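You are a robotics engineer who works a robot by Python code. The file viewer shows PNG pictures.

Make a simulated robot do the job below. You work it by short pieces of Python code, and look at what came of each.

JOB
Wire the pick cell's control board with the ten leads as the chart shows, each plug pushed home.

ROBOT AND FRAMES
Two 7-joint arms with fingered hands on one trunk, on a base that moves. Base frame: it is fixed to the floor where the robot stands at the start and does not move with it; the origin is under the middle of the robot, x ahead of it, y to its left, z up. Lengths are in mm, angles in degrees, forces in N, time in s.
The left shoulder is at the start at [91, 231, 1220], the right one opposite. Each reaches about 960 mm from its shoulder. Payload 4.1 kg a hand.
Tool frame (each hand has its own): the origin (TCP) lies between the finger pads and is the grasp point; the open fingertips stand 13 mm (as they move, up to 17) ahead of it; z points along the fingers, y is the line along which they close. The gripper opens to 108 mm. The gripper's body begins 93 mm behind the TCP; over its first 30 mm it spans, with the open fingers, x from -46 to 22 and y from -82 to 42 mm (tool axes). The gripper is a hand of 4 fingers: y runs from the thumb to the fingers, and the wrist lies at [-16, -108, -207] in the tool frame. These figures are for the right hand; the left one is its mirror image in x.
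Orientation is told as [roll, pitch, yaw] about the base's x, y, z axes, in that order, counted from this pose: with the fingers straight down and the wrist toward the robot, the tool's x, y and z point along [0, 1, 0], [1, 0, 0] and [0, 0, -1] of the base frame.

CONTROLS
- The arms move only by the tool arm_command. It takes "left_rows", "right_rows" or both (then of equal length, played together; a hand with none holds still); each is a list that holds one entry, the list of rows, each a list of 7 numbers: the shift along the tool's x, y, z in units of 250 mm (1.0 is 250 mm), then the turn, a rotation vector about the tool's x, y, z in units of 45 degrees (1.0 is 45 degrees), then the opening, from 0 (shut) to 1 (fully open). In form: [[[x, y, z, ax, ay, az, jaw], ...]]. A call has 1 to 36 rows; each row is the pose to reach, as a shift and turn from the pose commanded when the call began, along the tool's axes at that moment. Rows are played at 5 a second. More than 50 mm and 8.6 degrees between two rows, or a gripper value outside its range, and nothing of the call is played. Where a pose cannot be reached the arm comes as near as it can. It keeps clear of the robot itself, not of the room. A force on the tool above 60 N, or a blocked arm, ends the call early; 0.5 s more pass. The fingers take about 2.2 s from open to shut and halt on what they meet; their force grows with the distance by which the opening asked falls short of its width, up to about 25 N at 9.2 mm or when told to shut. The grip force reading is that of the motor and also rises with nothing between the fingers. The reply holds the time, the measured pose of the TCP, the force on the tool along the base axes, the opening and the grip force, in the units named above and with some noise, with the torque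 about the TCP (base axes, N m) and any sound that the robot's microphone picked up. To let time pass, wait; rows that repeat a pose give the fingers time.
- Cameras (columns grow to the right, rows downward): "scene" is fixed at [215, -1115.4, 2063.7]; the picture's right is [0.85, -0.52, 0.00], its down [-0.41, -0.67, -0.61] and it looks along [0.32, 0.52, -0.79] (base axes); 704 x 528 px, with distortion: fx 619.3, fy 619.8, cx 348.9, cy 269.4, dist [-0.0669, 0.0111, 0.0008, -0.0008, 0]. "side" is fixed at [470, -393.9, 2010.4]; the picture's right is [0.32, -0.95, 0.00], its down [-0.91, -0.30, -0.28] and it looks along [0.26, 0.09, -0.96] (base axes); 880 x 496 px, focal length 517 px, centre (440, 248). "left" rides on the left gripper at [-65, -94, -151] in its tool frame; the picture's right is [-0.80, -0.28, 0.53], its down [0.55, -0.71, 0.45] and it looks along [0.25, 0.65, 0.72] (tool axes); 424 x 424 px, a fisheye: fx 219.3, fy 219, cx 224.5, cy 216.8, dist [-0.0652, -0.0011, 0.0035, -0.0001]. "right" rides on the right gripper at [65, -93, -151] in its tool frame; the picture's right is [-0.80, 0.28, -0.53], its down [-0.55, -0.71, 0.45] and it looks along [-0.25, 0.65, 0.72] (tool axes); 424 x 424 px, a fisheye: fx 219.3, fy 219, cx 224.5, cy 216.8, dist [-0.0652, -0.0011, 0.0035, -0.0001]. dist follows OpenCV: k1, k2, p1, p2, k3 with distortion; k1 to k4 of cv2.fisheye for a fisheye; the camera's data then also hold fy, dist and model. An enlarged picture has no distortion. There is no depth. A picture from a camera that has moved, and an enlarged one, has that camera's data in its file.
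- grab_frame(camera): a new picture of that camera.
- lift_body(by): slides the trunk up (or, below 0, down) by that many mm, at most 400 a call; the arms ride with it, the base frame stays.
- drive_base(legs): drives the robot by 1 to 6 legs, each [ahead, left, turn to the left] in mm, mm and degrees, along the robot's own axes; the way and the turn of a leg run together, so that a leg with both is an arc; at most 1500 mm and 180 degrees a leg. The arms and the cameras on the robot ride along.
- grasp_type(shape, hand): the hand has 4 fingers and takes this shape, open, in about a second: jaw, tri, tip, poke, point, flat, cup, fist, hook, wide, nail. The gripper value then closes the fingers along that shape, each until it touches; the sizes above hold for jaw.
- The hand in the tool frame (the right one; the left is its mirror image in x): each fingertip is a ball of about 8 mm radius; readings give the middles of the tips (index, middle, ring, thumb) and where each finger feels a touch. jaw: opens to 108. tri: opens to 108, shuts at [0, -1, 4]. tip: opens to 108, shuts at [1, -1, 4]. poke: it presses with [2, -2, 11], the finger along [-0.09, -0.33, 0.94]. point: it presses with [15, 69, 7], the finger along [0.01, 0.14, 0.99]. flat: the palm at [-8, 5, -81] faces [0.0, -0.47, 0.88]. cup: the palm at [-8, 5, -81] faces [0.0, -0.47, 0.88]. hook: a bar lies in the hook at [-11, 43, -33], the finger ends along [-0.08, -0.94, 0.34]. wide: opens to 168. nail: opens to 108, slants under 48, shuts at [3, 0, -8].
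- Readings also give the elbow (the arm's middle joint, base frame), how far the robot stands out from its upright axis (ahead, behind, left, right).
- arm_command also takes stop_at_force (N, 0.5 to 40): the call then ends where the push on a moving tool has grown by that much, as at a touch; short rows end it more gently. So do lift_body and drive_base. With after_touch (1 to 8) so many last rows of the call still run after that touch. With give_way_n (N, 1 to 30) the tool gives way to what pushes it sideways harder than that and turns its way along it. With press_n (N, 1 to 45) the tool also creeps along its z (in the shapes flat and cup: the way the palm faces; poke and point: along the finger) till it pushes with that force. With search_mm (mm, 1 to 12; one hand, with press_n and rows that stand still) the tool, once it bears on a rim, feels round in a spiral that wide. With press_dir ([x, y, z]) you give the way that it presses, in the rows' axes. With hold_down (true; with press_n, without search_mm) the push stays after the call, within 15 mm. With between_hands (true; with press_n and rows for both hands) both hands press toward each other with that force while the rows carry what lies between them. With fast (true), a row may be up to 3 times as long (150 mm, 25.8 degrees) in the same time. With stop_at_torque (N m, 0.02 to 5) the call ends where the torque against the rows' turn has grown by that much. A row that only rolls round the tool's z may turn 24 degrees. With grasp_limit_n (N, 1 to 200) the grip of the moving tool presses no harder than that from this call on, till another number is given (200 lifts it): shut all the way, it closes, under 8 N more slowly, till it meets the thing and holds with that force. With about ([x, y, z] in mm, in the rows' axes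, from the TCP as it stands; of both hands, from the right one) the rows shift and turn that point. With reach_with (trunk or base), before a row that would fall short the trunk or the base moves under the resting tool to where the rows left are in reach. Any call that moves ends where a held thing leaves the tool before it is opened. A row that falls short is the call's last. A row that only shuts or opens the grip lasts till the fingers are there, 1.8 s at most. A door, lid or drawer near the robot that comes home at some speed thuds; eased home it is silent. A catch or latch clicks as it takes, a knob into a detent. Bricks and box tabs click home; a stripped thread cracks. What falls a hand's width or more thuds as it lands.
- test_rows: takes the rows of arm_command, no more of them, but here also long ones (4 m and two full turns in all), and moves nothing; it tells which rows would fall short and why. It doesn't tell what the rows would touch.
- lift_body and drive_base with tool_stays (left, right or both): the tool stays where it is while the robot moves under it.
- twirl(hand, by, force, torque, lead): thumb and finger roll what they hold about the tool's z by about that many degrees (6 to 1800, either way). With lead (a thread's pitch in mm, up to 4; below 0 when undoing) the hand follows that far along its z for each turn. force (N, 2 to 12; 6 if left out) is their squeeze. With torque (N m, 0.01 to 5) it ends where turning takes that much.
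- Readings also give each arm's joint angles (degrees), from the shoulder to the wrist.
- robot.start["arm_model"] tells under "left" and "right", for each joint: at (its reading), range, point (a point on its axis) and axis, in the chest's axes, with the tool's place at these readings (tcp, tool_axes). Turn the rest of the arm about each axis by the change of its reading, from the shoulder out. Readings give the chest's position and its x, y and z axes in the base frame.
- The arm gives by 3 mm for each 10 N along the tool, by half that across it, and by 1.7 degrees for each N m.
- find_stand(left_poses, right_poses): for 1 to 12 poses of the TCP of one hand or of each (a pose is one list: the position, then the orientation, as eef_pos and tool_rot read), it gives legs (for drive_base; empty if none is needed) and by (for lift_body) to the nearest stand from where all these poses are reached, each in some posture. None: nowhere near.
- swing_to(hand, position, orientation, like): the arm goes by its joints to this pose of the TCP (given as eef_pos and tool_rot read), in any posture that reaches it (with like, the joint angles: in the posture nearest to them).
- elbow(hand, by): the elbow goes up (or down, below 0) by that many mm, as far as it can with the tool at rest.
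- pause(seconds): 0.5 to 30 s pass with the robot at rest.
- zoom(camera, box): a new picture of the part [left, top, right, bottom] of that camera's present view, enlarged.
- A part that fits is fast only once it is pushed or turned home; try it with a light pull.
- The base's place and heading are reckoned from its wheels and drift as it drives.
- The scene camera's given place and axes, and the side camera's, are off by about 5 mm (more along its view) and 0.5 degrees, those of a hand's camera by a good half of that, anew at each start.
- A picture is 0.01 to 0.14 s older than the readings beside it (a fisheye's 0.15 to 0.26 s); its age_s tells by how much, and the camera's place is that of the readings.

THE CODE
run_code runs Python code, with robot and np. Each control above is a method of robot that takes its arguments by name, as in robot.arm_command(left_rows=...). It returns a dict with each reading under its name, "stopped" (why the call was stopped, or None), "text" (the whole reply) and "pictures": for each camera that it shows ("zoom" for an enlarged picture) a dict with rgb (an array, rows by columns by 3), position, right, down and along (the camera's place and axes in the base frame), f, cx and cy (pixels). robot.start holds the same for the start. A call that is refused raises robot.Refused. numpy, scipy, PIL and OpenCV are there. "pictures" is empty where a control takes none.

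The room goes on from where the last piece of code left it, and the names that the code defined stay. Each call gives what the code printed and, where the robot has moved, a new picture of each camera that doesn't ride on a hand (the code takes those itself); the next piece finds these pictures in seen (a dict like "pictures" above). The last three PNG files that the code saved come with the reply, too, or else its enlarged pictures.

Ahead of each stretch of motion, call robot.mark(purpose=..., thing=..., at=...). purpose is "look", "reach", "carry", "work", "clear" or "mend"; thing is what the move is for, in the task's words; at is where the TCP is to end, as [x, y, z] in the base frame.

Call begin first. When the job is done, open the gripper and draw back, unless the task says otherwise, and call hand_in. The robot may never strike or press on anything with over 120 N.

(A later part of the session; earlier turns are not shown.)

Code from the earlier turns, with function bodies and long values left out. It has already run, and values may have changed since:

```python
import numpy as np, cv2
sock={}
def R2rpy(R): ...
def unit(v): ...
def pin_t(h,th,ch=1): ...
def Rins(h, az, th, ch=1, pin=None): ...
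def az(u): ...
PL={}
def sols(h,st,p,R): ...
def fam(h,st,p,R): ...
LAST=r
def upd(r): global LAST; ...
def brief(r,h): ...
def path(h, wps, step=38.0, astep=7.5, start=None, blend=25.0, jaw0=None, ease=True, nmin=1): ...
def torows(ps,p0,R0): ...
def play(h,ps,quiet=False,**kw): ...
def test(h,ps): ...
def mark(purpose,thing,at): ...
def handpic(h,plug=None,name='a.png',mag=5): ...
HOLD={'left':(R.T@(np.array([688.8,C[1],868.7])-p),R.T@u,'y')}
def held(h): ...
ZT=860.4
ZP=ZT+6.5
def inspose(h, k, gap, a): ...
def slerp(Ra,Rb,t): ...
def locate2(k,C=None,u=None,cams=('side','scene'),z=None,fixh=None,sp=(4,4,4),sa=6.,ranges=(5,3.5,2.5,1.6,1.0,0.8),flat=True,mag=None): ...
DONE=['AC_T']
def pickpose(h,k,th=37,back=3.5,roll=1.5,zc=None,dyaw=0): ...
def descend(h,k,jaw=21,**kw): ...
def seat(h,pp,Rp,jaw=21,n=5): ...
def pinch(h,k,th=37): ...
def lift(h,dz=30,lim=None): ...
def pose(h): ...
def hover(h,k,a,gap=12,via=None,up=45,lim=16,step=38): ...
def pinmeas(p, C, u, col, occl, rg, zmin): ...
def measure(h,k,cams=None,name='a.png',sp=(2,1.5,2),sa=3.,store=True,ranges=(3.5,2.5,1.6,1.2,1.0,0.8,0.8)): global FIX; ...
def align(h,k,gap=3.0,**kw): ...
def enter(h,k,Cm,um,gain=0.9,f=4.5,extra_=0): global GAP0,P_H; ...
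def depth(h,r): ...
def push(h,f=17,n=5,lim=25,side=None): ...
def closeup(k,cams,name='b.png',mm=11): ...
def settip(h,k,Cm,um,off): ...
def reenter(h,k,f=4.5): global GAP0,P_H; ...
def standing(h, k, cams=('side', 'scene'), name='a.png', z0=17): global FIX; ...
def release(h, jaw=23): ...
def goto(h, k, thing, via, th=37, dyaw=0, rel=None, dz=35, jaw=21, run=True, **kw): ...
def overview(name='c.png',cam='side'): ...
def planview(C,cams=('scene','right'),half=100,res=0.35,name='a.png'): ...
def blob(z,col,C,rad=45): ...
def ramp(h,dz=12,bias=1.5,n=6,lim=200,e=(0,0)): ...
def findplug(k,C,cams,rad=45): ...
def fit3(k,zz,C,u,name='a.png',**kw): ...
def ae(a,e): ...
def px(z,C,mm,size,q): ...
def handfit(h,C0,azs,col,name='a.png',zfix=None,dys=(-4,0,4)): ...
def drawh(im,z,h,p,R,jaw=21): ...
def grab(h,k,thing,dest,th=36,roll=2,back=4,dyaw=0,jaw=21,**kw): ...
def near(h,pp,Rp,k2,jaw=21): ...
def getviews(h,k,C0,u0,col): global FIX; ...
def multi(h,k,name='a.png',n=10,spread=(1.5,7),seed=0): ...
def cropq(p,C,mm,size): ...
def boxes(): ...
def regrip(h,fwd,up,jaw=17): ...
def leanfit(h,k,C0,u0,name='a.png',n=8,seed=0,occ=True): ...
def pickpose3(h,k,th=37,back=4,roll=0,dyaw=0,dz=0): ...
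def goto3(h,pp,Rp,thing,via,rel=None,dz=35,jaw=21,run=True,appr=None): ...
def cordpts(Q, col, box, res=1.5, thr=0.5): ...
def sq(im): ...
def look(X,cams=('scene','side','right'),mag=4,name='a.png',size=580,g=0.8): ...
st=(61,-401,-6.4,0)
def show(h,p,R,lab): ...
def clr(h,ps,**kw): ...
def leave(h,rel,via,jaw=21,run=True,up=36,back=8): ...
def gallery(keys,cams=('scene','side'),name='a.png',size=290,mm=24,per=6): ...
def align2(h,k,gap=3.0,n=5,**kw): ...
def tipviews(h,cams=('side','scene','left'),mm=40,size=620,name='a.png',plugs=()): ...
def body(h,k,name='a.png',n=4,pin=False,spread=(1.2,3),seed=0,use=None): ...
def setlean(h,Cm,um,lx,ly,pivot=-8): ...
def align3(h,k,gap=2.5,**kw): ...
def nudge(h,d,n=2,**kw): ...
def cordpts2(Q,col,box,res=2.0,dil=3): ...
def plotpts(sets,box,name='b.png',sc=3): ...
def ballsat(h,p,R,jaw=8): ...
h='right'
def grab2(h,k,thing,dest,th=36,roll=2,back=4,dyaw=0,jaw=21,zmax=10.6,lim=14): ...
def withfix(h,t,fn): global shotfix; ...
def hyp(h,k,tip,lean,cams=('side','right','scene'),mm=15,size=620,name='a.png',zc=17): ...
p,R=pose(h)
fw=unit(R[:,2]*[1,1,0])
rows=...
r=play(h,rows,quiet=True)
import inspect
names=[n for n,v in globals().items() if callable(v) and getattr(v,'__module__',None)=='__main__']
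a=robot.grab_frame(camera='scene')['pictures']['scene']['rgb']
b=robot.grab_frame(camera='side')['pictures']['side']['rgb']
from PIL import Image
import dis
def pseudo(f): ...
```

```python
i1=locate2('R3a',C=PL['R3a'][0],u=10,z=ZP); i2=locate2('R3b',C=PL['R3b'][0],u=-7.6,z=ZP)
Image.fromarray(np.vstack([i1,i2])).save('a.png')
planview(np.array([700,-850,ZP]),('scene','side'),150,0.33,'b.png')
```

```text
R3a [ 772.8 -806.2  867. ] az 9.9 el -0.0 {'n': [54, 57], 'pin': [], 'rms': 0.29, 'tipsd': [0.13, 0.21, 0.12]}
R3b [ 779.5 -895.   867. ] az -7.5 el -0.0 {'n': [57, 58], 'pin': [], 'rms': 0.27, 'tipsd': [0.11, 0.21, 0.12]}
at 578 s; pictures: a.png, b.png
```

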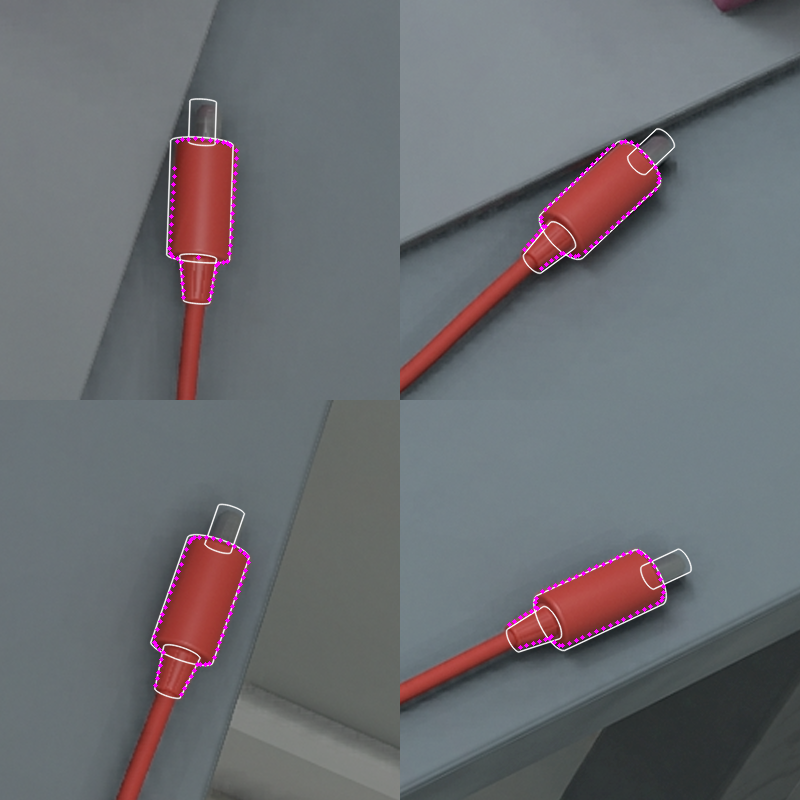

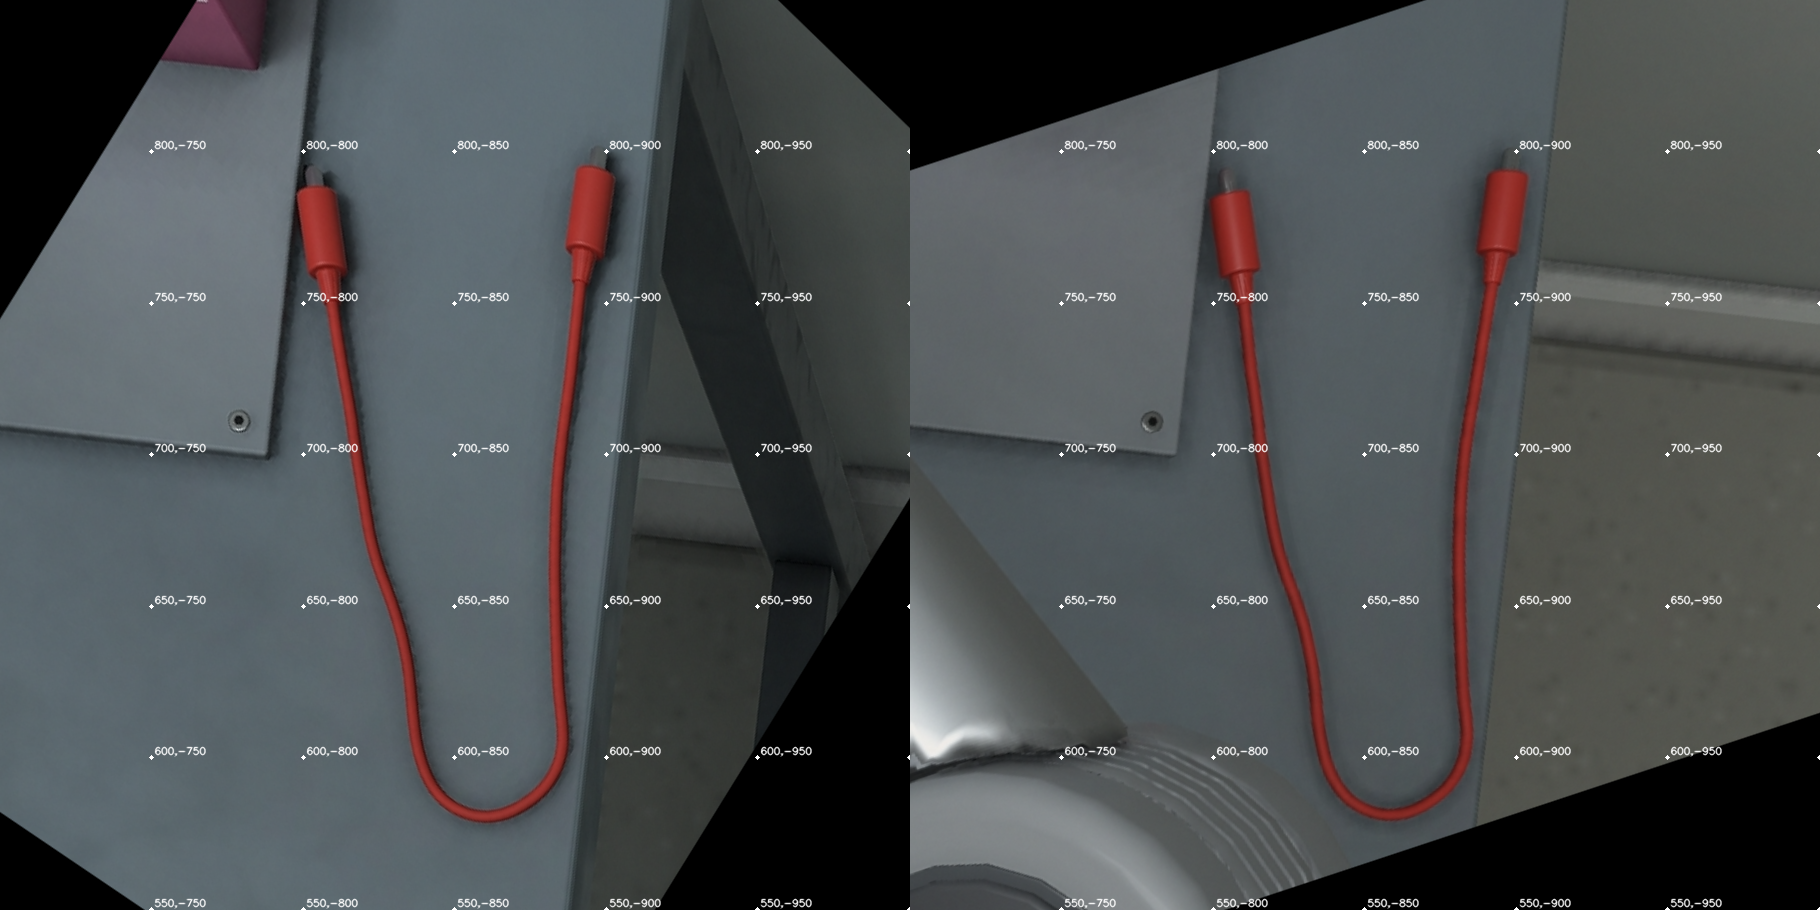

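```python
h='right'
pp,Rp=pickpose(h,'R3b',th=35,back=4.5,roll=2.5)
print(pp,R2rpy(Rp)); print(fam(h,st,pp,Rp))
p,R=pose(h); print(p,R2rpy(R))
pseudo(fam); pseudo(sols); pseudo(show); pseudo(descend); pseudo(seat); pseudo(pinch); pseudo(lift); pseudo(upd)
goto(h,'R3b','red lead 3',via=[(800,-470,1070,0.15),(720,-680,1080,0.6),(760,-860,1010,0.95)],th=35,roll=2.5,back=4.5,run=False)
pl,Rl=pose('left')
ps=path('left',[(np.array([610,-60,1000.]),Rl,21),(np.array([560,85,995.]),Rl,21)]); test('left',ps)
```

```text
[ 771.4 -894.   870.9] [-55.   -2.5  82.5]
(np.float64(61.06803217088315), array([ 36.2,  60.8, -49.6,  63.1, -30.4,  34.9,  26.7]), array([ 269.3, -538. , -135.6]))
[ 878.4 -393.1 1009.6] [ 40.3  -2.4 -54.2]
fam (h, st, p, R) 
 tochest st, p R ()3 unpack_se ->pc, Rc (-9, None, None) ->b 
 build_lis (90, 35, -100, 85, -100, 85, -40) list_exte build_lis (50, 60, -70, 60, -50, 50, 30) list_exte build_tup get_iter for_iter:to L5 ->s 
 ik h, pc Rc, s 35 ()5 unpack_se ->q, e ->P 
 e 2 compare_o:bool(<) pop_jump_:to L2 jump_back:to L1 q 5 [] 0 compare_o:bool(>) pop_jump_:to L3 jump_back:to L1 margin h, q ()2 min ()0 b 0 [] compare_o:bool(>) pop_jump_:to L4 jump_back:to L1 margin h, q ()2 min ()0 q, P 3 [] build_tup ->b jump_back:to L1 
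 end_for 
 b return_va 

sols (h, st, p, R) 
 tochest st, p R ()3 unpack_se ->pc, Rc build_lis ->out 
 sd get_iter for_iter:to L4 ->s 
 ik h, pc Rc, s 35 ()5 unpack_se ->q ->e, P 
 e 2 compare_o:bool(<) pop_jump_:to L2 jump_back:to L1 any q build_tup <code object <genexpr> at 0x7fed36b84ff0, file "code14", line 8> make_func set_funct:closure out get_iter ()0 ()1 to_bool pop_jump_:to L3 jump_back:to L1 out append margin h q ()2 min ()0 q P 3 [] build_tup ()1 jump_back:to L1 
 end_for 
 sorted out <code object <lambda> at 0x7fed367f26b0, file "code14", line 9> make_func ('key',) ()2 return_va 

show (h, p, R, lab) 
 sols h st p, R ()4 ->s 
 print lab, s None 3 binary_sl get_iter a swap build_lis swap get_iter for_iter:to L2 ->a round a 0 [] ()1 np round a 1 [] ()1 astype int ()1 tolist ()0 build_tup list_appe jump_back:to L1 end_for swap ->a ()2 return_co:None 
 swap 
 swap ->a reraise 
 push_exc_ 
 Exception check_exc pop_jump_:to L3 ->e print lab 'ERR' e ()3 pop_excep None ->e delete_fa:e return_co:None 
 None ->e delete_fa:e reraise 
 reraise 
 copy pop_excep reraise 

descend (h, k, jaw=21, **kw) 
 pickpose h, k build_tup build_map kw dict_merg ()1 unpack_se ->pp, Rp path h, pp build_lis (0, 0, 3) list_exte + Rp, jaw build_tup build_lis 11 4 ('step', 'astep') ()4 ->ps, ps ps -1 [] build_lis += ->ps 
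 play h, ps True 6 ('quiet', 'stop_at_force') ()4 ->r brief r, h ()2 print ' miss' pose h ()1 0 [] pp - build_lis (0, 0, 3) list_exte - 'touch' r get h '_touch' + ()1 ()4 pp, Rp build_tup return_va 

seat (h, pp, Rp, jaw=21, n=5) 
 pose h ()1 unpack_se ->p, R pp, p - ->d min 0 d 2 [] 1.5 + ()2 d 2 -> 
 play h, p d + R, jaw build_tup build_lis n * True 3 tdown R ()1 ('quiet', 'press_n', 'press_dir') ()5 ->r brief r, h ()2 
 print ' tips z' tips h ()1 0 3 build_lis 2 build_tup [] ZT - 'touch' r get h '_touch' + ()1 'mean' r get h '_mean force' + ()1 ()6 r return_va 

pinch (h, k, th=37) 
 pose h ()1 unpack_se ->p, R play h, p R 0 build_tup build_lis 2 * True 3 tdown R ()1 6 ('quiet', 'press_n', 'press_dir', 'grasp_limit_n') ()6 ->r brief r, h ()2 
 print ' touch' r get h '_touch' + ()1 'tips' (0, 3) get_iter i swap build_lis swap get_iter for_iter:to L2 ->i, r h '_fingertips' + [] i [] list_appe jump_back:to L1 end_for swap ->i ()4 
 pose h ()1 unpack_se ->p, R PL k [] unpack_se ->C, u R T C, p - @ ->c, r get h '_touch' + ()1 ->t 
 t to_bool pop_jump_:to L3 t 0 [] to_bool pop_jump_:to L3 t 3 [] to_bool pop_jump_:to L3 t 0 [] 1 [] t 3 [] 1 [] + 2 / c 1 -> 
 c, R T hv az u ()1 ()1 @ k 0 [] lower ()0 build_tup HOLD h -> print ' hold' c np round HOLD h [] 1 [] 3 ()2 tolist ()0 ()3 r return_va 
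 swap 
 swap ->i reraise 

lift (h, dz=30, lim=None) 
 pose h ()1 unpack_se ->p, R build_lis (2, 6, 12, 20, 28) list_exte ->zs, zs get_iter z swap build_lis swap get_iter for_iter:to L3 ->z, z dz compare_o:bool(<) pop_jump_:to L2 jump_back:to L1 z list_appe jump_back:to L1 end_for swap ->z list np arange 38 dz 11 ()3 ()1 + dz, dz build_lis + ->zs 
 play h, zs get_iter d swap build_lis swap get_iter for_iter:to L5 ->d, p 0 0 d build_lis + R 0 build_tup list_appe jump_back:to L4 end_for swap ->d build_tup 'quiet' True build_map lim to_bool pop_jump_:to L6 'grasp_limit_n' lim build_map jump_forw:to L7 build_map dict_merg ()1 ->r brief r, h ()2 print ' touch' r get h '_touch' + ()1 'tips' (0, 3) get_iter i swap build_lis swap get_iter for_iter:to L9 ->i, r h '_fingertips' + [] i [] list_appe jump_back:to L8 end_for swap ->i ()4 r return_va 
 swap 
 swap ->z reraise 
 swap 
 swap ->d reraise 
 swap 
 swap ->i reraise 

upd (r) 
 r ->LAST r return_va 

pick clear: index/table 7@0, thumb/table 11@0, cam/table 21@0
way clear: 
test: every row is in reach
right fingertips at the last pose, as now bent (base frame): [[777.0, -877.0, 869.0], [735.0, -897.0, 907.0], [737.0, -902.0, 927.0], [773.0, -915.0, 869.0]]
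test: every row is in reach
left fingertips at the last pose, as now bent (base frame): [[578.0, 88.0, 995.0], [541.0, 129.0, 1018.0], [532.0, 145.0, 1008.0], [542.0, 78.0, 993.0]]
at 578 s; pictures: scene, side
```

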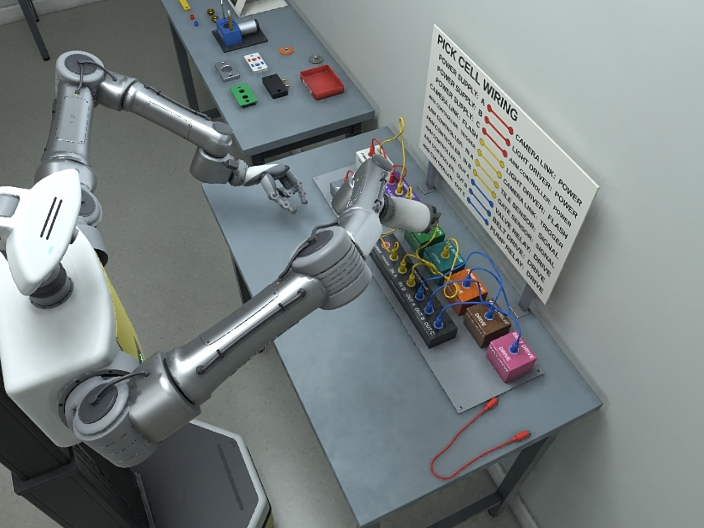

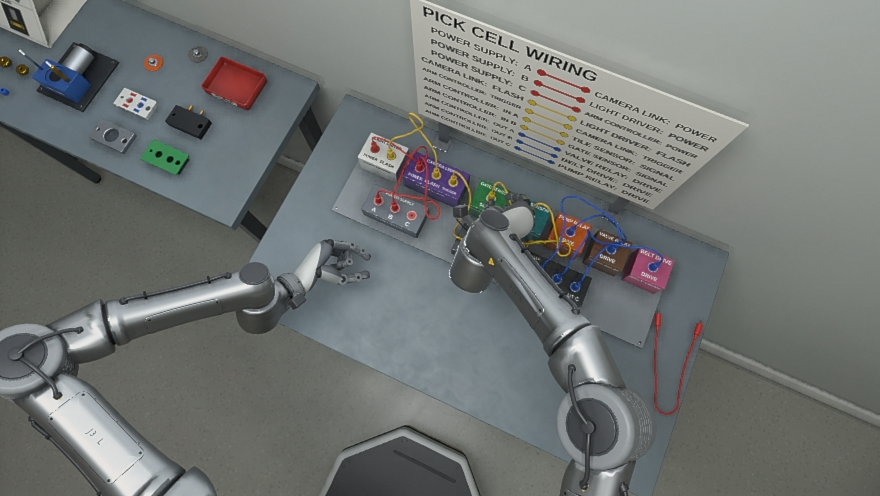

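```python
pl,Rl=pose('left')
ps=path('left',[(np.array([610,-55,990.]),Rl,21),(np.array([565,70,995.]),Rl,21)]); ps+= [ps[-1]]
print(clr('left',ps))
mark('clear','red lead from power supply C to arm controller power',ps[-1][0])
r=play('left',ps,quiet=True); brief(r,'left')
if not r['stopped']:
    r=goto(h,'R3b','red lead from power supply C to arm controller power',via=[(815,-440,1085,0.12),(715,-680,1095,0.6),(755,-865,1010,0.95)],th=35,roll=2.5,back=4.5)
    print(r['right_joints'] if 'right_joints' in r else [k for k in r if 'joint' in k])
    handpic(h,(PL['R3b'][0],PL['R3b'][1],'r'),mag=3.5,name='a.png')
    tipviews(h,cams=('side','scene'),plugs=[(PL['R3b'][0],PL['R3b'][1],'r')],name='b.png')
```

```text
clear:
left t 582.2 pos [564.1, 68.1, 995.5] rot [-55.2, -0.1, 18.3] F [-0.5, 0.5, 0.3] T [-0.04, 0.0, -0.04] open 20.4 grip 0.1 q [-6, 124, -44, 103, -124, -39, -70]  
pick clear: index/table 7@0, thumb/table 11@0, cam/table 21@0
way clear: 
test: every row is in reach
right fingertips at the last pose, as now bent (base frame): [[777.0, -876.0, 867.0], [735.0, -895.0, 906.0], [737.0, -900.0, 926.0], [772.0, -914.0, 868.0]]
right t 588.2 pos [771.1, -893.8, 905.5] rot [-54.9, -2.3, 82.5] F [0.0, 0.3, 0.4] T [0.01, 0.02, 0.0] open 21.8 grip 0.0 q [78, 72, -103, 72, -164, -30, -168]  
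['left_joint angles', 'right_joint angles', "right joints allow a turn about the tool's z of"]
at 588 s; pictures: scene, side, a.png, b.png
```

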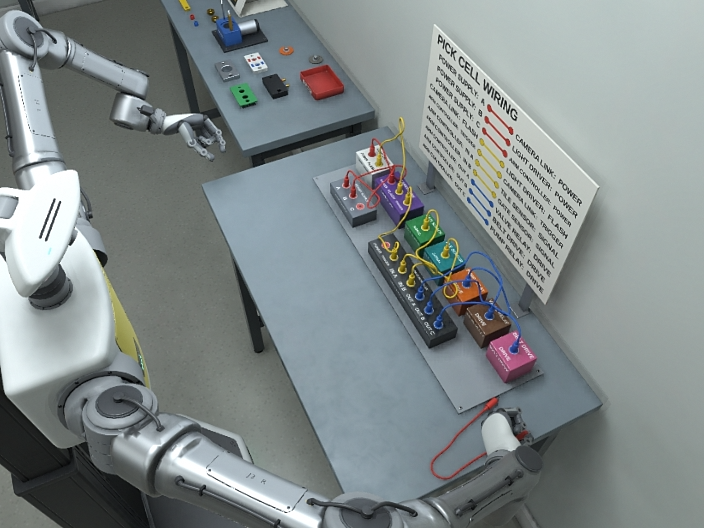

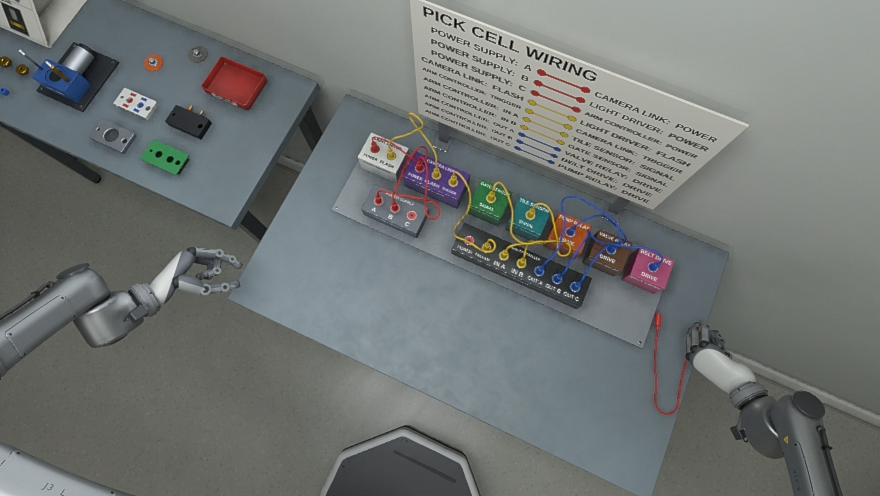

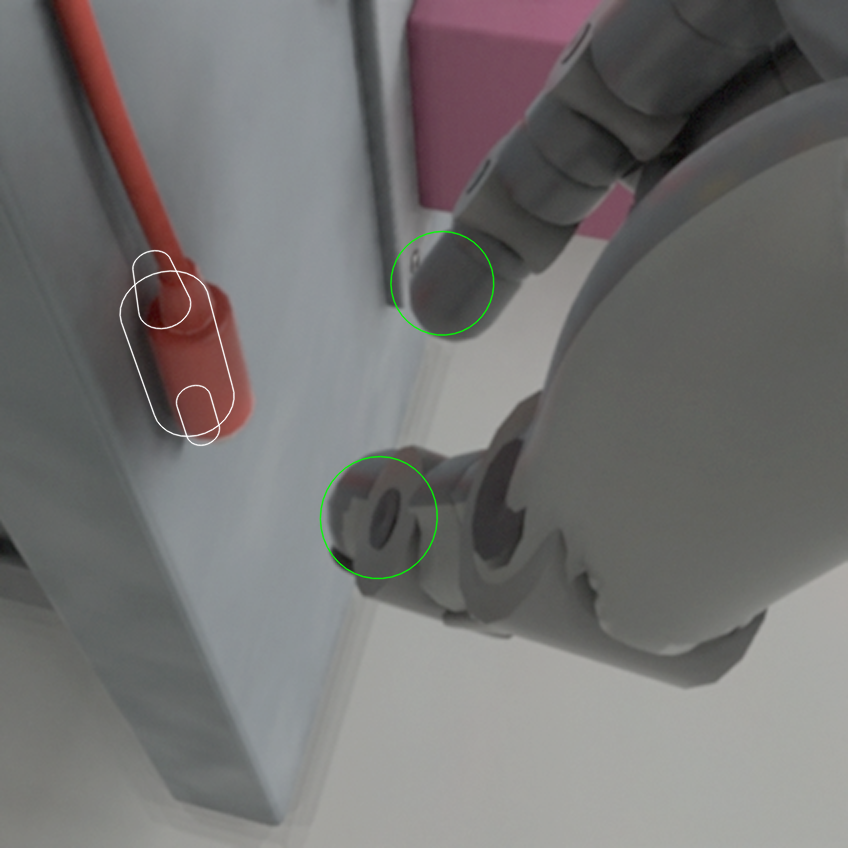

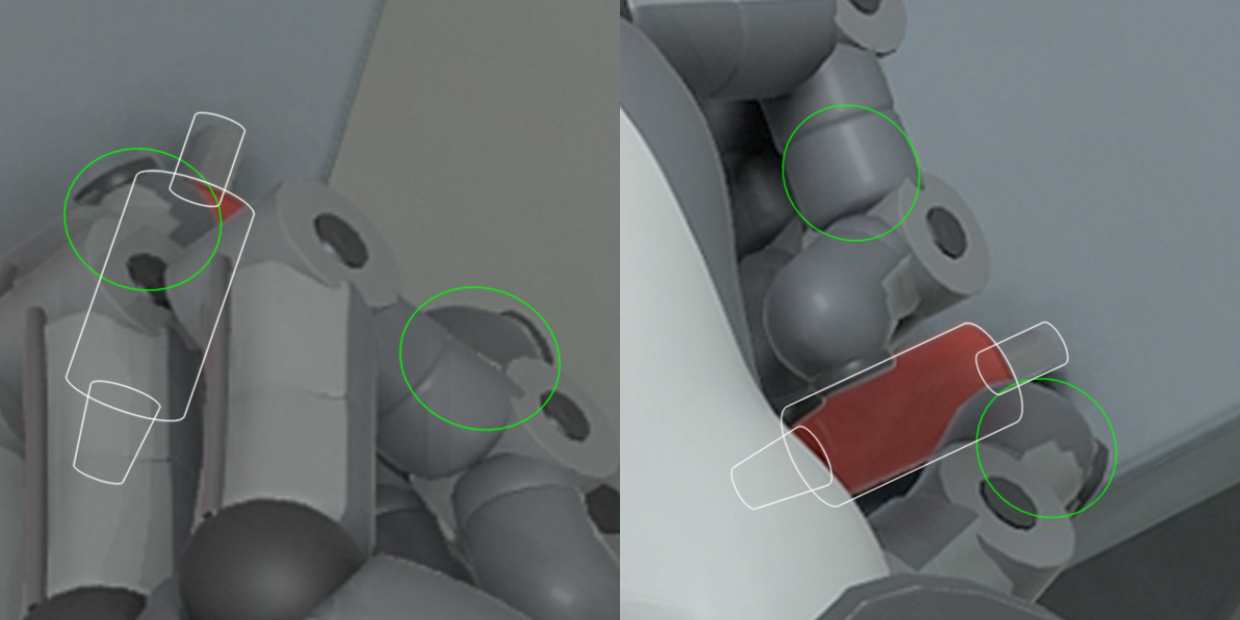

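```python
pseudo(inspose); pseudo(Rins); pseudo(path)
print(LAST['text'])
HOLD_old=HOLD.get(h)
HOLD[h]=(np.array([-1.4,-1.5,7.]),pin_t(h,35),'r')
for a in (40,45,50,55,60):
    ph,Rh=inspose(h,'PS_C',0,a); f=fam(h,st,ph,Rh); print(a,ph,R2rpy(Rh),round(f[0]),f[1],clr(h,(ph,Rh,13),show=4))
p,R=pose(h); ph,Rh=inspose(h,'PS_C',12,50)
via=[(745,-865,1000,0.05),(680,-780,1150,0.35),(620,-620,1250,0.7),(585,-350,1255,1),(585,-120,1245,1),(590,-115,1190,1),(680,-150,1070,1),(790,-205,1000,1)]
ps=path(h,[(np.array(v[:3],float),slerp(R,Rh,v[3]),0) for v in via]+[(ph,Rh,0)]); print(len(ps)); test(h,ps); print(clr(h,ps))
```

```text
inspose (h, k, gap, a) 
 HOLD h [] unpack_se ->c, ut ->col Rins h, a None ut ('pin',) ()4 ->R sock k [] 0 0 13 PINL col [] + gap + build_lis + R, c @ - R build_tup return_va 

Rins (h, az, th, ch=1, pin=None) 
 frame DOWN hv az ()1 ()2 frame pin pop_jump_:to L1 pin_t h, th ch ()3 jump_forw:to L2 pin build_lis (0, 0, 1.0) list_exte ()2 T @ return_va 

path (h, wps, step=38.0, astep=7.5, start=None, blend=25.0, jaw0=None, ease=True, nmin=1) 
 start copy to_bool pop_jump_:to L1 pose h ()1 unpack_se ->p0, R0 jaw0 pop_jump_:to L2 JAW h [] jump_forw:to L3 jaw0 ->j0 
 p0, R0 j0 build_tup build_lis wps get_iter w swap build_lis swap get_iter for_iter:to L5 ->w np array w 0 [] float ()2 w 1 [] w 2 [] build_tup list_appe jump_back:to L4 end_for swap ->w + ->W build_lis ->P build_lis ->Q build_lis ->J 0 build_lis ->L 
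 zip W None -1 binary_sl W 1 None binary_sl ()2 get_iter for_iter:to L7 unpack_se ->a ->b 
 L append L -1 [] max np linalg norm b 0 [] a 0 [] - ()1 step / np degrees np linalg norm logR b 1 [] a 1 [] T @ ()1 ()1 ()1 astep / 0.001 ()3 + ()1 jump_back:to L6 
 end_for 
 np array L ()1 ->L 400 ->N np linspace 0 L -1 [] N ()3 ->s 
 np array range 3 ()1 get_iter i w swap build_lis swap get_iter for_iter:to L11 ->i np interp s L W get_iter w swap build_lis swap get_iter for_iter:to L10 ->w, w 0 [] i [] list_appe jump_back:to L9 end_for swap ->w ()3 list_appe jump_back:to L8 end_for swap ->w ->i ()1 T ->P np interp s L W get_iter w swap build_lis swap get_iter for_iter:to L13 ->w, w 2 [] list_appe jump_back:to L12 end_for swap ->w ()3 ->J 
 0 ('Slerp',) import_na:scipy.spatial.transform import_fr:Slerp ->Slerp 
 Slerp L Rot from_matrix W get_iter w swap build_lis swap get_iter for_iter:to L15 ->w, w 1 [] list_appe jump_back:to L14 end_for swap ->w ()1 ()2 s ()1 ->Q 
 len W ()1 2 compare_o:bool(>) pop_jump_:to L18 blend 0 compare_o:bool(>) pop_jump_:to L18 
 max 1 int blend, step / L -1 [] / N * ()1 ()2 ->k P copy ()0 ->P2 
 range N ()1 get_iter for_iter:to L17 ->i 
 min k i N 1 - i - ()3 ->w, P i w - i w + 1 + binary_sl mean 0 ()1 P2 i -> jump_back:to L16 
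 end_for 
 P2 ->P 
 max nmin int np ceil L -1 [] ease to_bool pop_jump_:to L19 L -1 [] 1.5 compare_o:bool(>) pop_jump_:to L19 1.5 jump_forw:to L20 0 + ()1 ()1 ()2 ->n 
 np ones n ()1 ->v 
 ease to_bool pop_jump_:to L21 n 4 compare_o:bool(>=) pop_jump_:to L21 0.5 v 0 -> 0.7 v -2 -> 0.3 v -1 -> 
 np cumsum v ()1 v sum ()0 / ->f np round f N 1 - * ()1 astype int ()1 ->idx 
 idx get_iter i swap build_lis swap get_iter for_iter:to L23 ->i P i [] Q i [] as_matrix ()0 J i [] build_tup list_appe jump_back:to L22 end_for swap ->i return_va 
 swap 
 swap ->w reraise 
 swap 
 swap ->w reraise 
 swap 
 swap ->w ->i reraise 
 swap 
 swap ->w reraise 
 swap 
 swap ->w reraise 
 swap 
 swap ->i reraise 

t: 588.2
left_eef_pos: [564.5, 67.6, 996.4]
left_tool_rot: [-55.2, -0.1, 18.3]
left_ft_force: [0.0, -0.2, -0.4]
left_mean force: [0.02, 0.14, -0.1]
left_torque: [0.01, -0.01, 0.0]
left_opening: 20.4
left_finger_force: 0.1
left_shape: tip
left_fingertips: [[-1.3, 17.4, 3.9], [8.9, -3.6, -51.0], [26.6, -7.8, -59.7], [0.4, -18.7, 3.5]]
left_joint angles: [-6.3, 123.1, -44.2, 102.5, -123.9, -38.9, -69.2]
left_elbow: [223.6, 158.4, 1379.2]
right_eef_pos: [771.1, -893.8, 905.5]
right_tool_rot: [-54.9, -2.3, 82.5]
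right_ft_force: [0.0, 0.3, 0.4]
right_mean force: [0.04, 0.11, 0.22]
right_torque: [0.01, 0.02, 0.0]
right_opening: 21.8
right_finger_force: 0.0
right_shape: tip
right_fingertips: [[1.4, 19.1, 3.9], [-9.2, -4.0, -51.3], [-27.0, -7.8, -59.0], [-1.3, -19.9, 3.6]]
right_joint angles: [77.5, 72.2, -102.8, 71.6, -164.0, -29.7, -167.6]
right_elbow: [330.2, -966.5, 1236.2]
right joints allow a turn about the tool's z of: [120.0, -10.0]
trunk travel left (down, up): [-698.0, 242.0]
robot x, y, heading: [66.2, -402.3, -6.4]
stands out: [779.0, 289.0, 729.0, 613.0]
chest position: [65.3, -397.3, 1191.7]
chest axes: [[0.9938, -0.1107, -0.0032], [0.1107, 0.9938, -0.0004], [0.0032, 0.0001, 1.0]]
40 [ 818.2 -218.6  936.7] [ 35.   0. -50.] 15 [ 100.9   -8.5  -99.5   35.3 -115.    61.7  -45.2] clear: ttip/PS 17@0, itip/PS 17@0, ttip/plugPS_B 21@0, ttip/sleevePS_B 24@0
45 [ 818.5 -218.7  936.7] [ 35.   0. -45.] 17 [ 100.9   -5.7  -99.6   39.5 -115.7   58.1  -47. ] clear: ttip/PS 17@0, itip/PS 17@0, ttip/plugPS_B 22@0, ttip/sleevePS_B 25@0
50 [ 818.8 -218.8  936.7] [ 35.   0. -40.] 20 [ 100.6   -3.2  -99.5   42.8 -116.3   54.4  -49.5] clear: ttip/PS 17@0, itip/PS 17@0, ttip/plugPS_B 23@0
55 [ 819.1 -218.8  936.7] [ 35.   0. -35.] 22 [ 100.    -0.9  -99.1   45.1 -116.8   50.6  -52.9] clear: ttip/PS 17@0, itip/PS 17@0, ttip/plugPS_B 24@0
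60 [ 819.3 -218.9  936.7] [ 35.   0. -30.] 24 [  99.1    1.1  -98.4   46.8 -116.9   46.7  -57.2] clear: ttip/PS 17@0, itip/PS 17@0
41
test: right hand would fall short: row 26, 27, 28, 29, 30, 31, 32, 33, 34, 35, 36 (row 26: the arm would meet the robot's body; short by 55.0 mm and 0.0 degrees; another posture of the arm reaches the last pose; with reach_with the robot looks for a place from which the rows are in reach)
right fingertips at the last pose, as now bent (base frame): [[834.0, -229.0, 945.0], [791.0, -245.0, 984.0], [775.0, -257.0, 981.0], [804.0, -206.0, 945.0]]
clear: ttip/plugPS_B 25@40
at 588 s; pictures: scene, side
```

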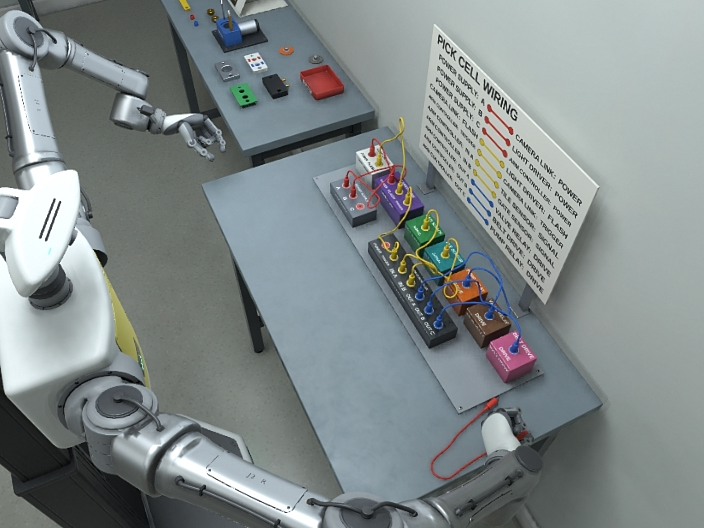

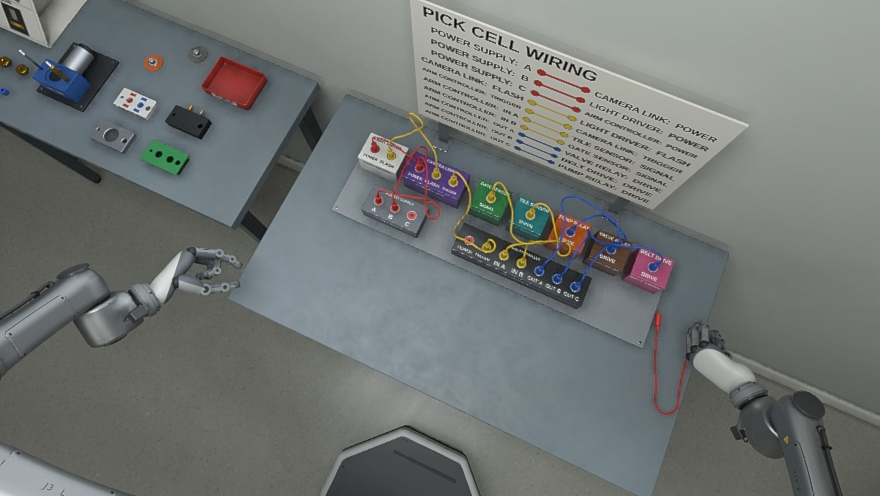

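```python
def tq(h,ps):
    p0,R0=pose(h)
    idx=np.round(np.linspace(0,len(ps)-1,min(36,len(ps)))).astype(int); q=[ps[i] for i in idx]
    r=robot.test_rows(**{h+'_rows':[torows(q,p0,R0)]})
    t=r['text'].split('\n')[0]
    import re
    m=re.search(r'\(row (\d+)',t)
    return t[:230]+(' @'+str(q[int(m.group(1))-1][0].round()) if m else '')
p,R=pose(h); ph,Rh=inspose(h,'PS_C',12,50)
def carry(xt,yt,am,aend=50,zt=1245):
    ph,Rh=inspose(h,'PS_C',12,aend); Rm=Rins(h,am,35)
    w=[((745,-865,1000),slerp(R,Rm,.05)),((690,-780,1150),slerp(R,Rm,.35)),((650,-620,zt),slerp(R,Rm,.7)),((xt+10,-350,zt+5),Rm),((xt,yt-10,zt),Rm),((xt+3,yt,1190),Rm),((xt*.55+ph[0]*.45,yt*.55+ph[1]*.45,1070),slerp(Rm,Rh,.5)),((795,-208,1000),Rh)]
    return path(h,[(np.array(a,float),b,0) for a,b in w]+[(ph,Rh,0)])
for xt,yt,am in [(585,-120,70),(585,-120,90),(620,-120,50),(620,-120,70),(620,-130,90),(650,-130,50),(650,-130,70),(620,-170,50),(620,-170,70)]:
    print(xt,yt,am,tq(h,carry(xt,yt,am)))
```

```text
585 -120 70 right hand would fall short: row 8, 9, 10, 11, 12, 13, 14, 15, 16, 17, 18, 27 (row 8: joint 3, 5 at its end (1 is at the shoulder); short by 28.0 mm and 7.0 degrees; another posture of the arm reaches the last pose; with reach_wit @[ 685. -760. 1162.]
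585 -120 90 right hand would fall short: row 7, 8, 9, 10, 11, 12, 13, 14, 15, 16, 17, 18, 23, 24, 25, 26, 27, 28, 29, 30, 31, 32, 33, 34, 35, 36 (row 7: joint 3, 5 at its end (1 is at the shoulder); short by 21.0 mm and 4.0 degrees; another p @[ 692. -780. 1145.]
620 -120 50 right hand would fall short: row 25 (row 25: the arm would meet the robot's body; short by 12.0 mm and 0.0 degrees; another posture of the arm reaches the last pose; with reach_with the robot looks for a place from which the rows  @[ 621. -153. 1246.]
620 -120 70 right hand would fall short: row 8, 9, 10, 11, 12, 13, 14, 15, 16, 17 (row 8: joint 3, 5 at its end (1 is at the shoulder); short by 21.0 mm and 5.0 degrees; another posture of the arm reaches the last pose; with reach_with the ro @[ 686. -765. 1159.]
620 -130 90 right hand would fall short: row 8, 9, 10, 11, 12, 13, 14, 15, 16, 17, 23, 24, 25, 26, 27, 28, 29, 30, 31, 32, 33, 34, 35, 36 (row 8: joint 3, 5 at its end (1 is at the shoulder); short by 20.0 mm and 4.0 degrees; another posture  @[ 692. -781. 1144.]
650 -130 50 right hand would fall short: row 26 (row 26: the arm would meet the robot's body; short by 23.0 mm and 0.0 degrees; another posture of the arm reaches the last pose; with reach_with the robot looks for a place from which the rows  @[ 651. -151. 1242.]
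650 -130 70 right hand would fall short: row 9, 10, 11, 12, 13, 14, 15, 16, 17, 27 (row 9: joint 3, 5 at its end (1 is at the shoulder); short by 22.0 mm and 5.0 degrees; another posture of the arm reaches the last pose; with reach_with the r @[ 686. -763. 1160.]
620 -170 50 every row is in reach
620 -170 70 right hand would fall short: row 9, 10, 11, 12, 13, 14, 15, 16, 17, 18, 28 (row 9: joint 3, 5 at its end (1 is at the shoulder); short by 24.0 mm and 5.0 degrees; another posture of the arm reaches the last pose; with reach_with t @[ 685. -760. 1162.]
at 588 s; pictures: scene, side
```

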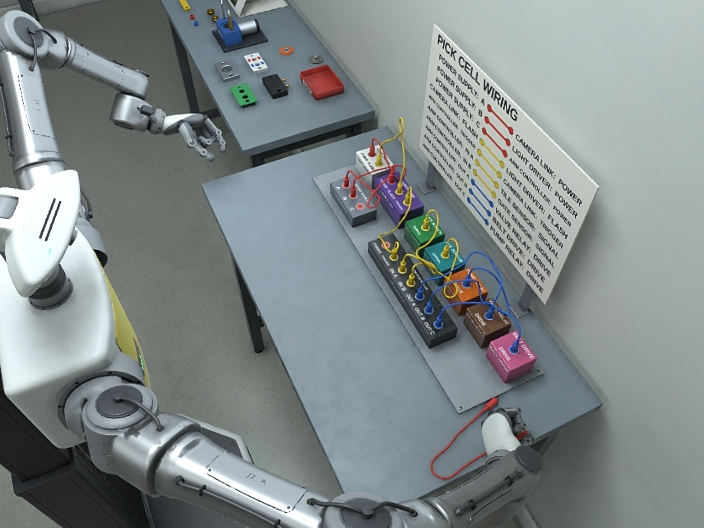

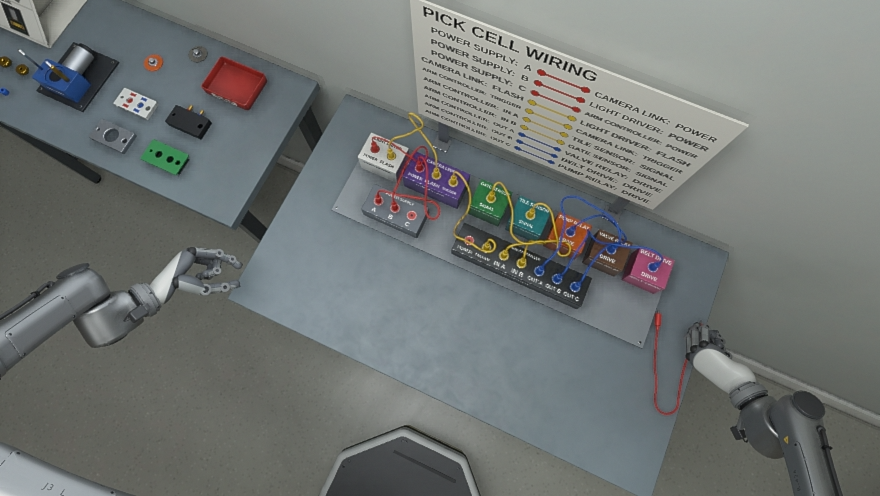

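```python
T3='red lead from power supply C to arm controller power'
PL['R3b']=(PL['R3b'][0]+np.array([1.3,0.3,0]),PL['R3b'][1])
pp,Rp=pickpose(h,'R3b',th=35,back=4.5,roll=2.5)
print(tq(h,[(pp+[0,0,15],Rp,21),(pp,Rp,21),(pp+[0,0,14],Rp,21)]+carry(620,-170,50)[1:]))
ok=grab2(h,'R3b',T3,'PS_C',th=35,roll=2.5,back=4.5,dyaw=0,jaw=21,lim=12); print(ok)
```

```text
every row is in reach
right t 590.0 pos [771.8, -894.1, 872.3] rot [-54.9, -2.3, 82.5] F [1.4, -0.3, 0.5] T [0.01, -0.02, 0.01] open 21.8 grip 0.0 q [73, 70, -100, 68, -163, -30, -171]  
 miss [ 0.5 -0.  -1.6] touch None
right t 591.5 pos [770.4, -893.3, 869.4] rot [-55.1, -2.3, 82.7] F [-0.3, -0.2, 4.2] T [0.03, -0.05, 0.02] open 17.0 grip 0.1 q [72, 70, -99, 68, -163, -30, -171]  
 tips z [8.6 8.4] touch [[3.6, 20.3, 13.8], None, None, [5.0, -17.1, 8.0]] mean [-0.11, -0.18, 2.64]
right t 592.4 pos [770.5, -892.4, 869.5] rot [-55.1, -2.5, 82.6] F [-0.1, -1.7, 4.0] T [0.09, -0.02, -0.01] open 2.8 grip 6.0 q [72, 70, -100, 68, -163, -30, -171]  
 touch [[2.2, 8.7, 10.3], None, None, [2.8, -12.1, 6.8]] tips [[1.5, 10.3, 5.8], [0.3, -14.5, 3.7]]
 hold [-1.8 -1.7  9.6] [-0.573, -0.003, 0.82]
 tips z [6.5 7.6]
right t 593.6 pos [770.7, -892.2, 882.3] rot [-55.0, -2.3, 82.5] F [0.2, -0.6, 0.8] T [-0.01, 0.01, 0.02] open 5.3 grip 5.5 q [74, 71, -100, 70, -164, -30, -170]  
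 touch [[1.2, 4.9, 5.0], None, None, [0.7, -7.8, 3.5]] tips [[1.5, 10.3, 5.8], [0.4, -13.6, 3.2]]
True
at 594 s; pictures: scene, side, a.png
```

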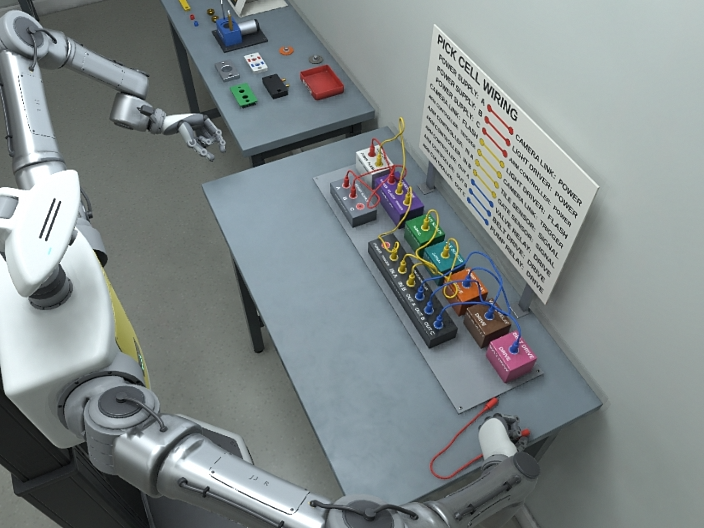

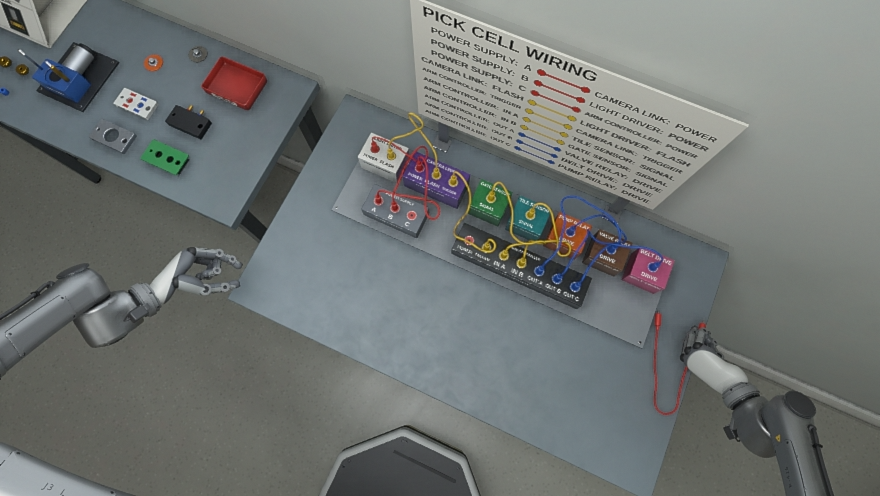

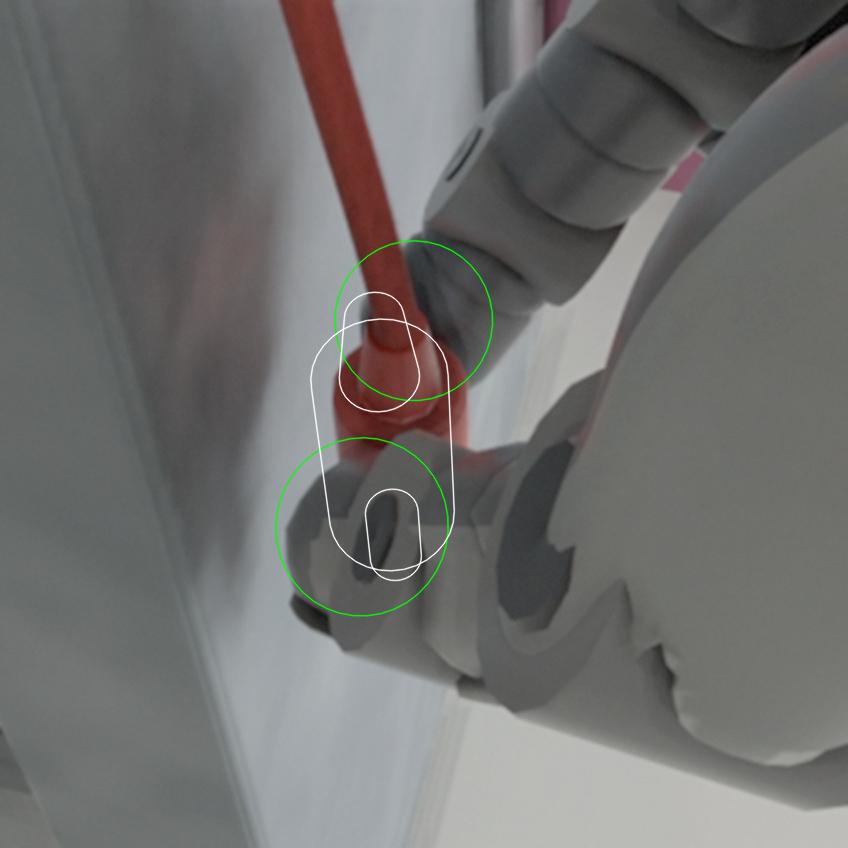

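```python
HOLD[h]=(np.array([-1.4,-1.5,8.]),pin_t(h,35),'r')
p,R=pose(h); Rm=Rins(h,50,35)
w=[((760,-880,925),R),((738,-858,1005),slerp(R,Rm,.05)),((690,-780,1150),slerp(R,Rm,.35)),((645,-620,1245),slerp(R,Rm,.7)),((622,-350,1245),Rm),((615,-230,1235),Rm)]
ps=path(h,[(np.array(a,float),b,0) for a,b in w],step=32,astep=6.5); ps+=[ps[-1]]*2
t=tq(h,ps); print(len(ps),t,clr(h,ps[3:]))
if 'every row' in t:
    mark('carry',T3,sock['PS_C']+[0,0,45])
    r=play(h,ps,quiet=True,grasp_limit_n=12); brief(r,h); print(r.get('right_touch'),r['right_fingertips'],r.get('heard'))
    handpic(h,held(h))
```

```text
34 every row is in reach clear:
right t 601.6 pos [615.7, -231.7, 1235.9] rot [35.4, -0.1, -39.9] F [-0.3, -0.2, 0.1] T [-0.02, 0.01, -0.07] open 6.7 grip 5.4 q [142, 21, -98, 87, -87, 68, -37]  
[[1.5, 4.8, 5.9], None, None, [0.4, -6.9, 4.6]] [[1.5, 10.3, 5.8], [-9.4, -2.7, -63.0], [-27.0, -4.9, -69.6], [0.4, -13.6, 3.2]] None
at 602 s; pictures: scene, side, a.png
```

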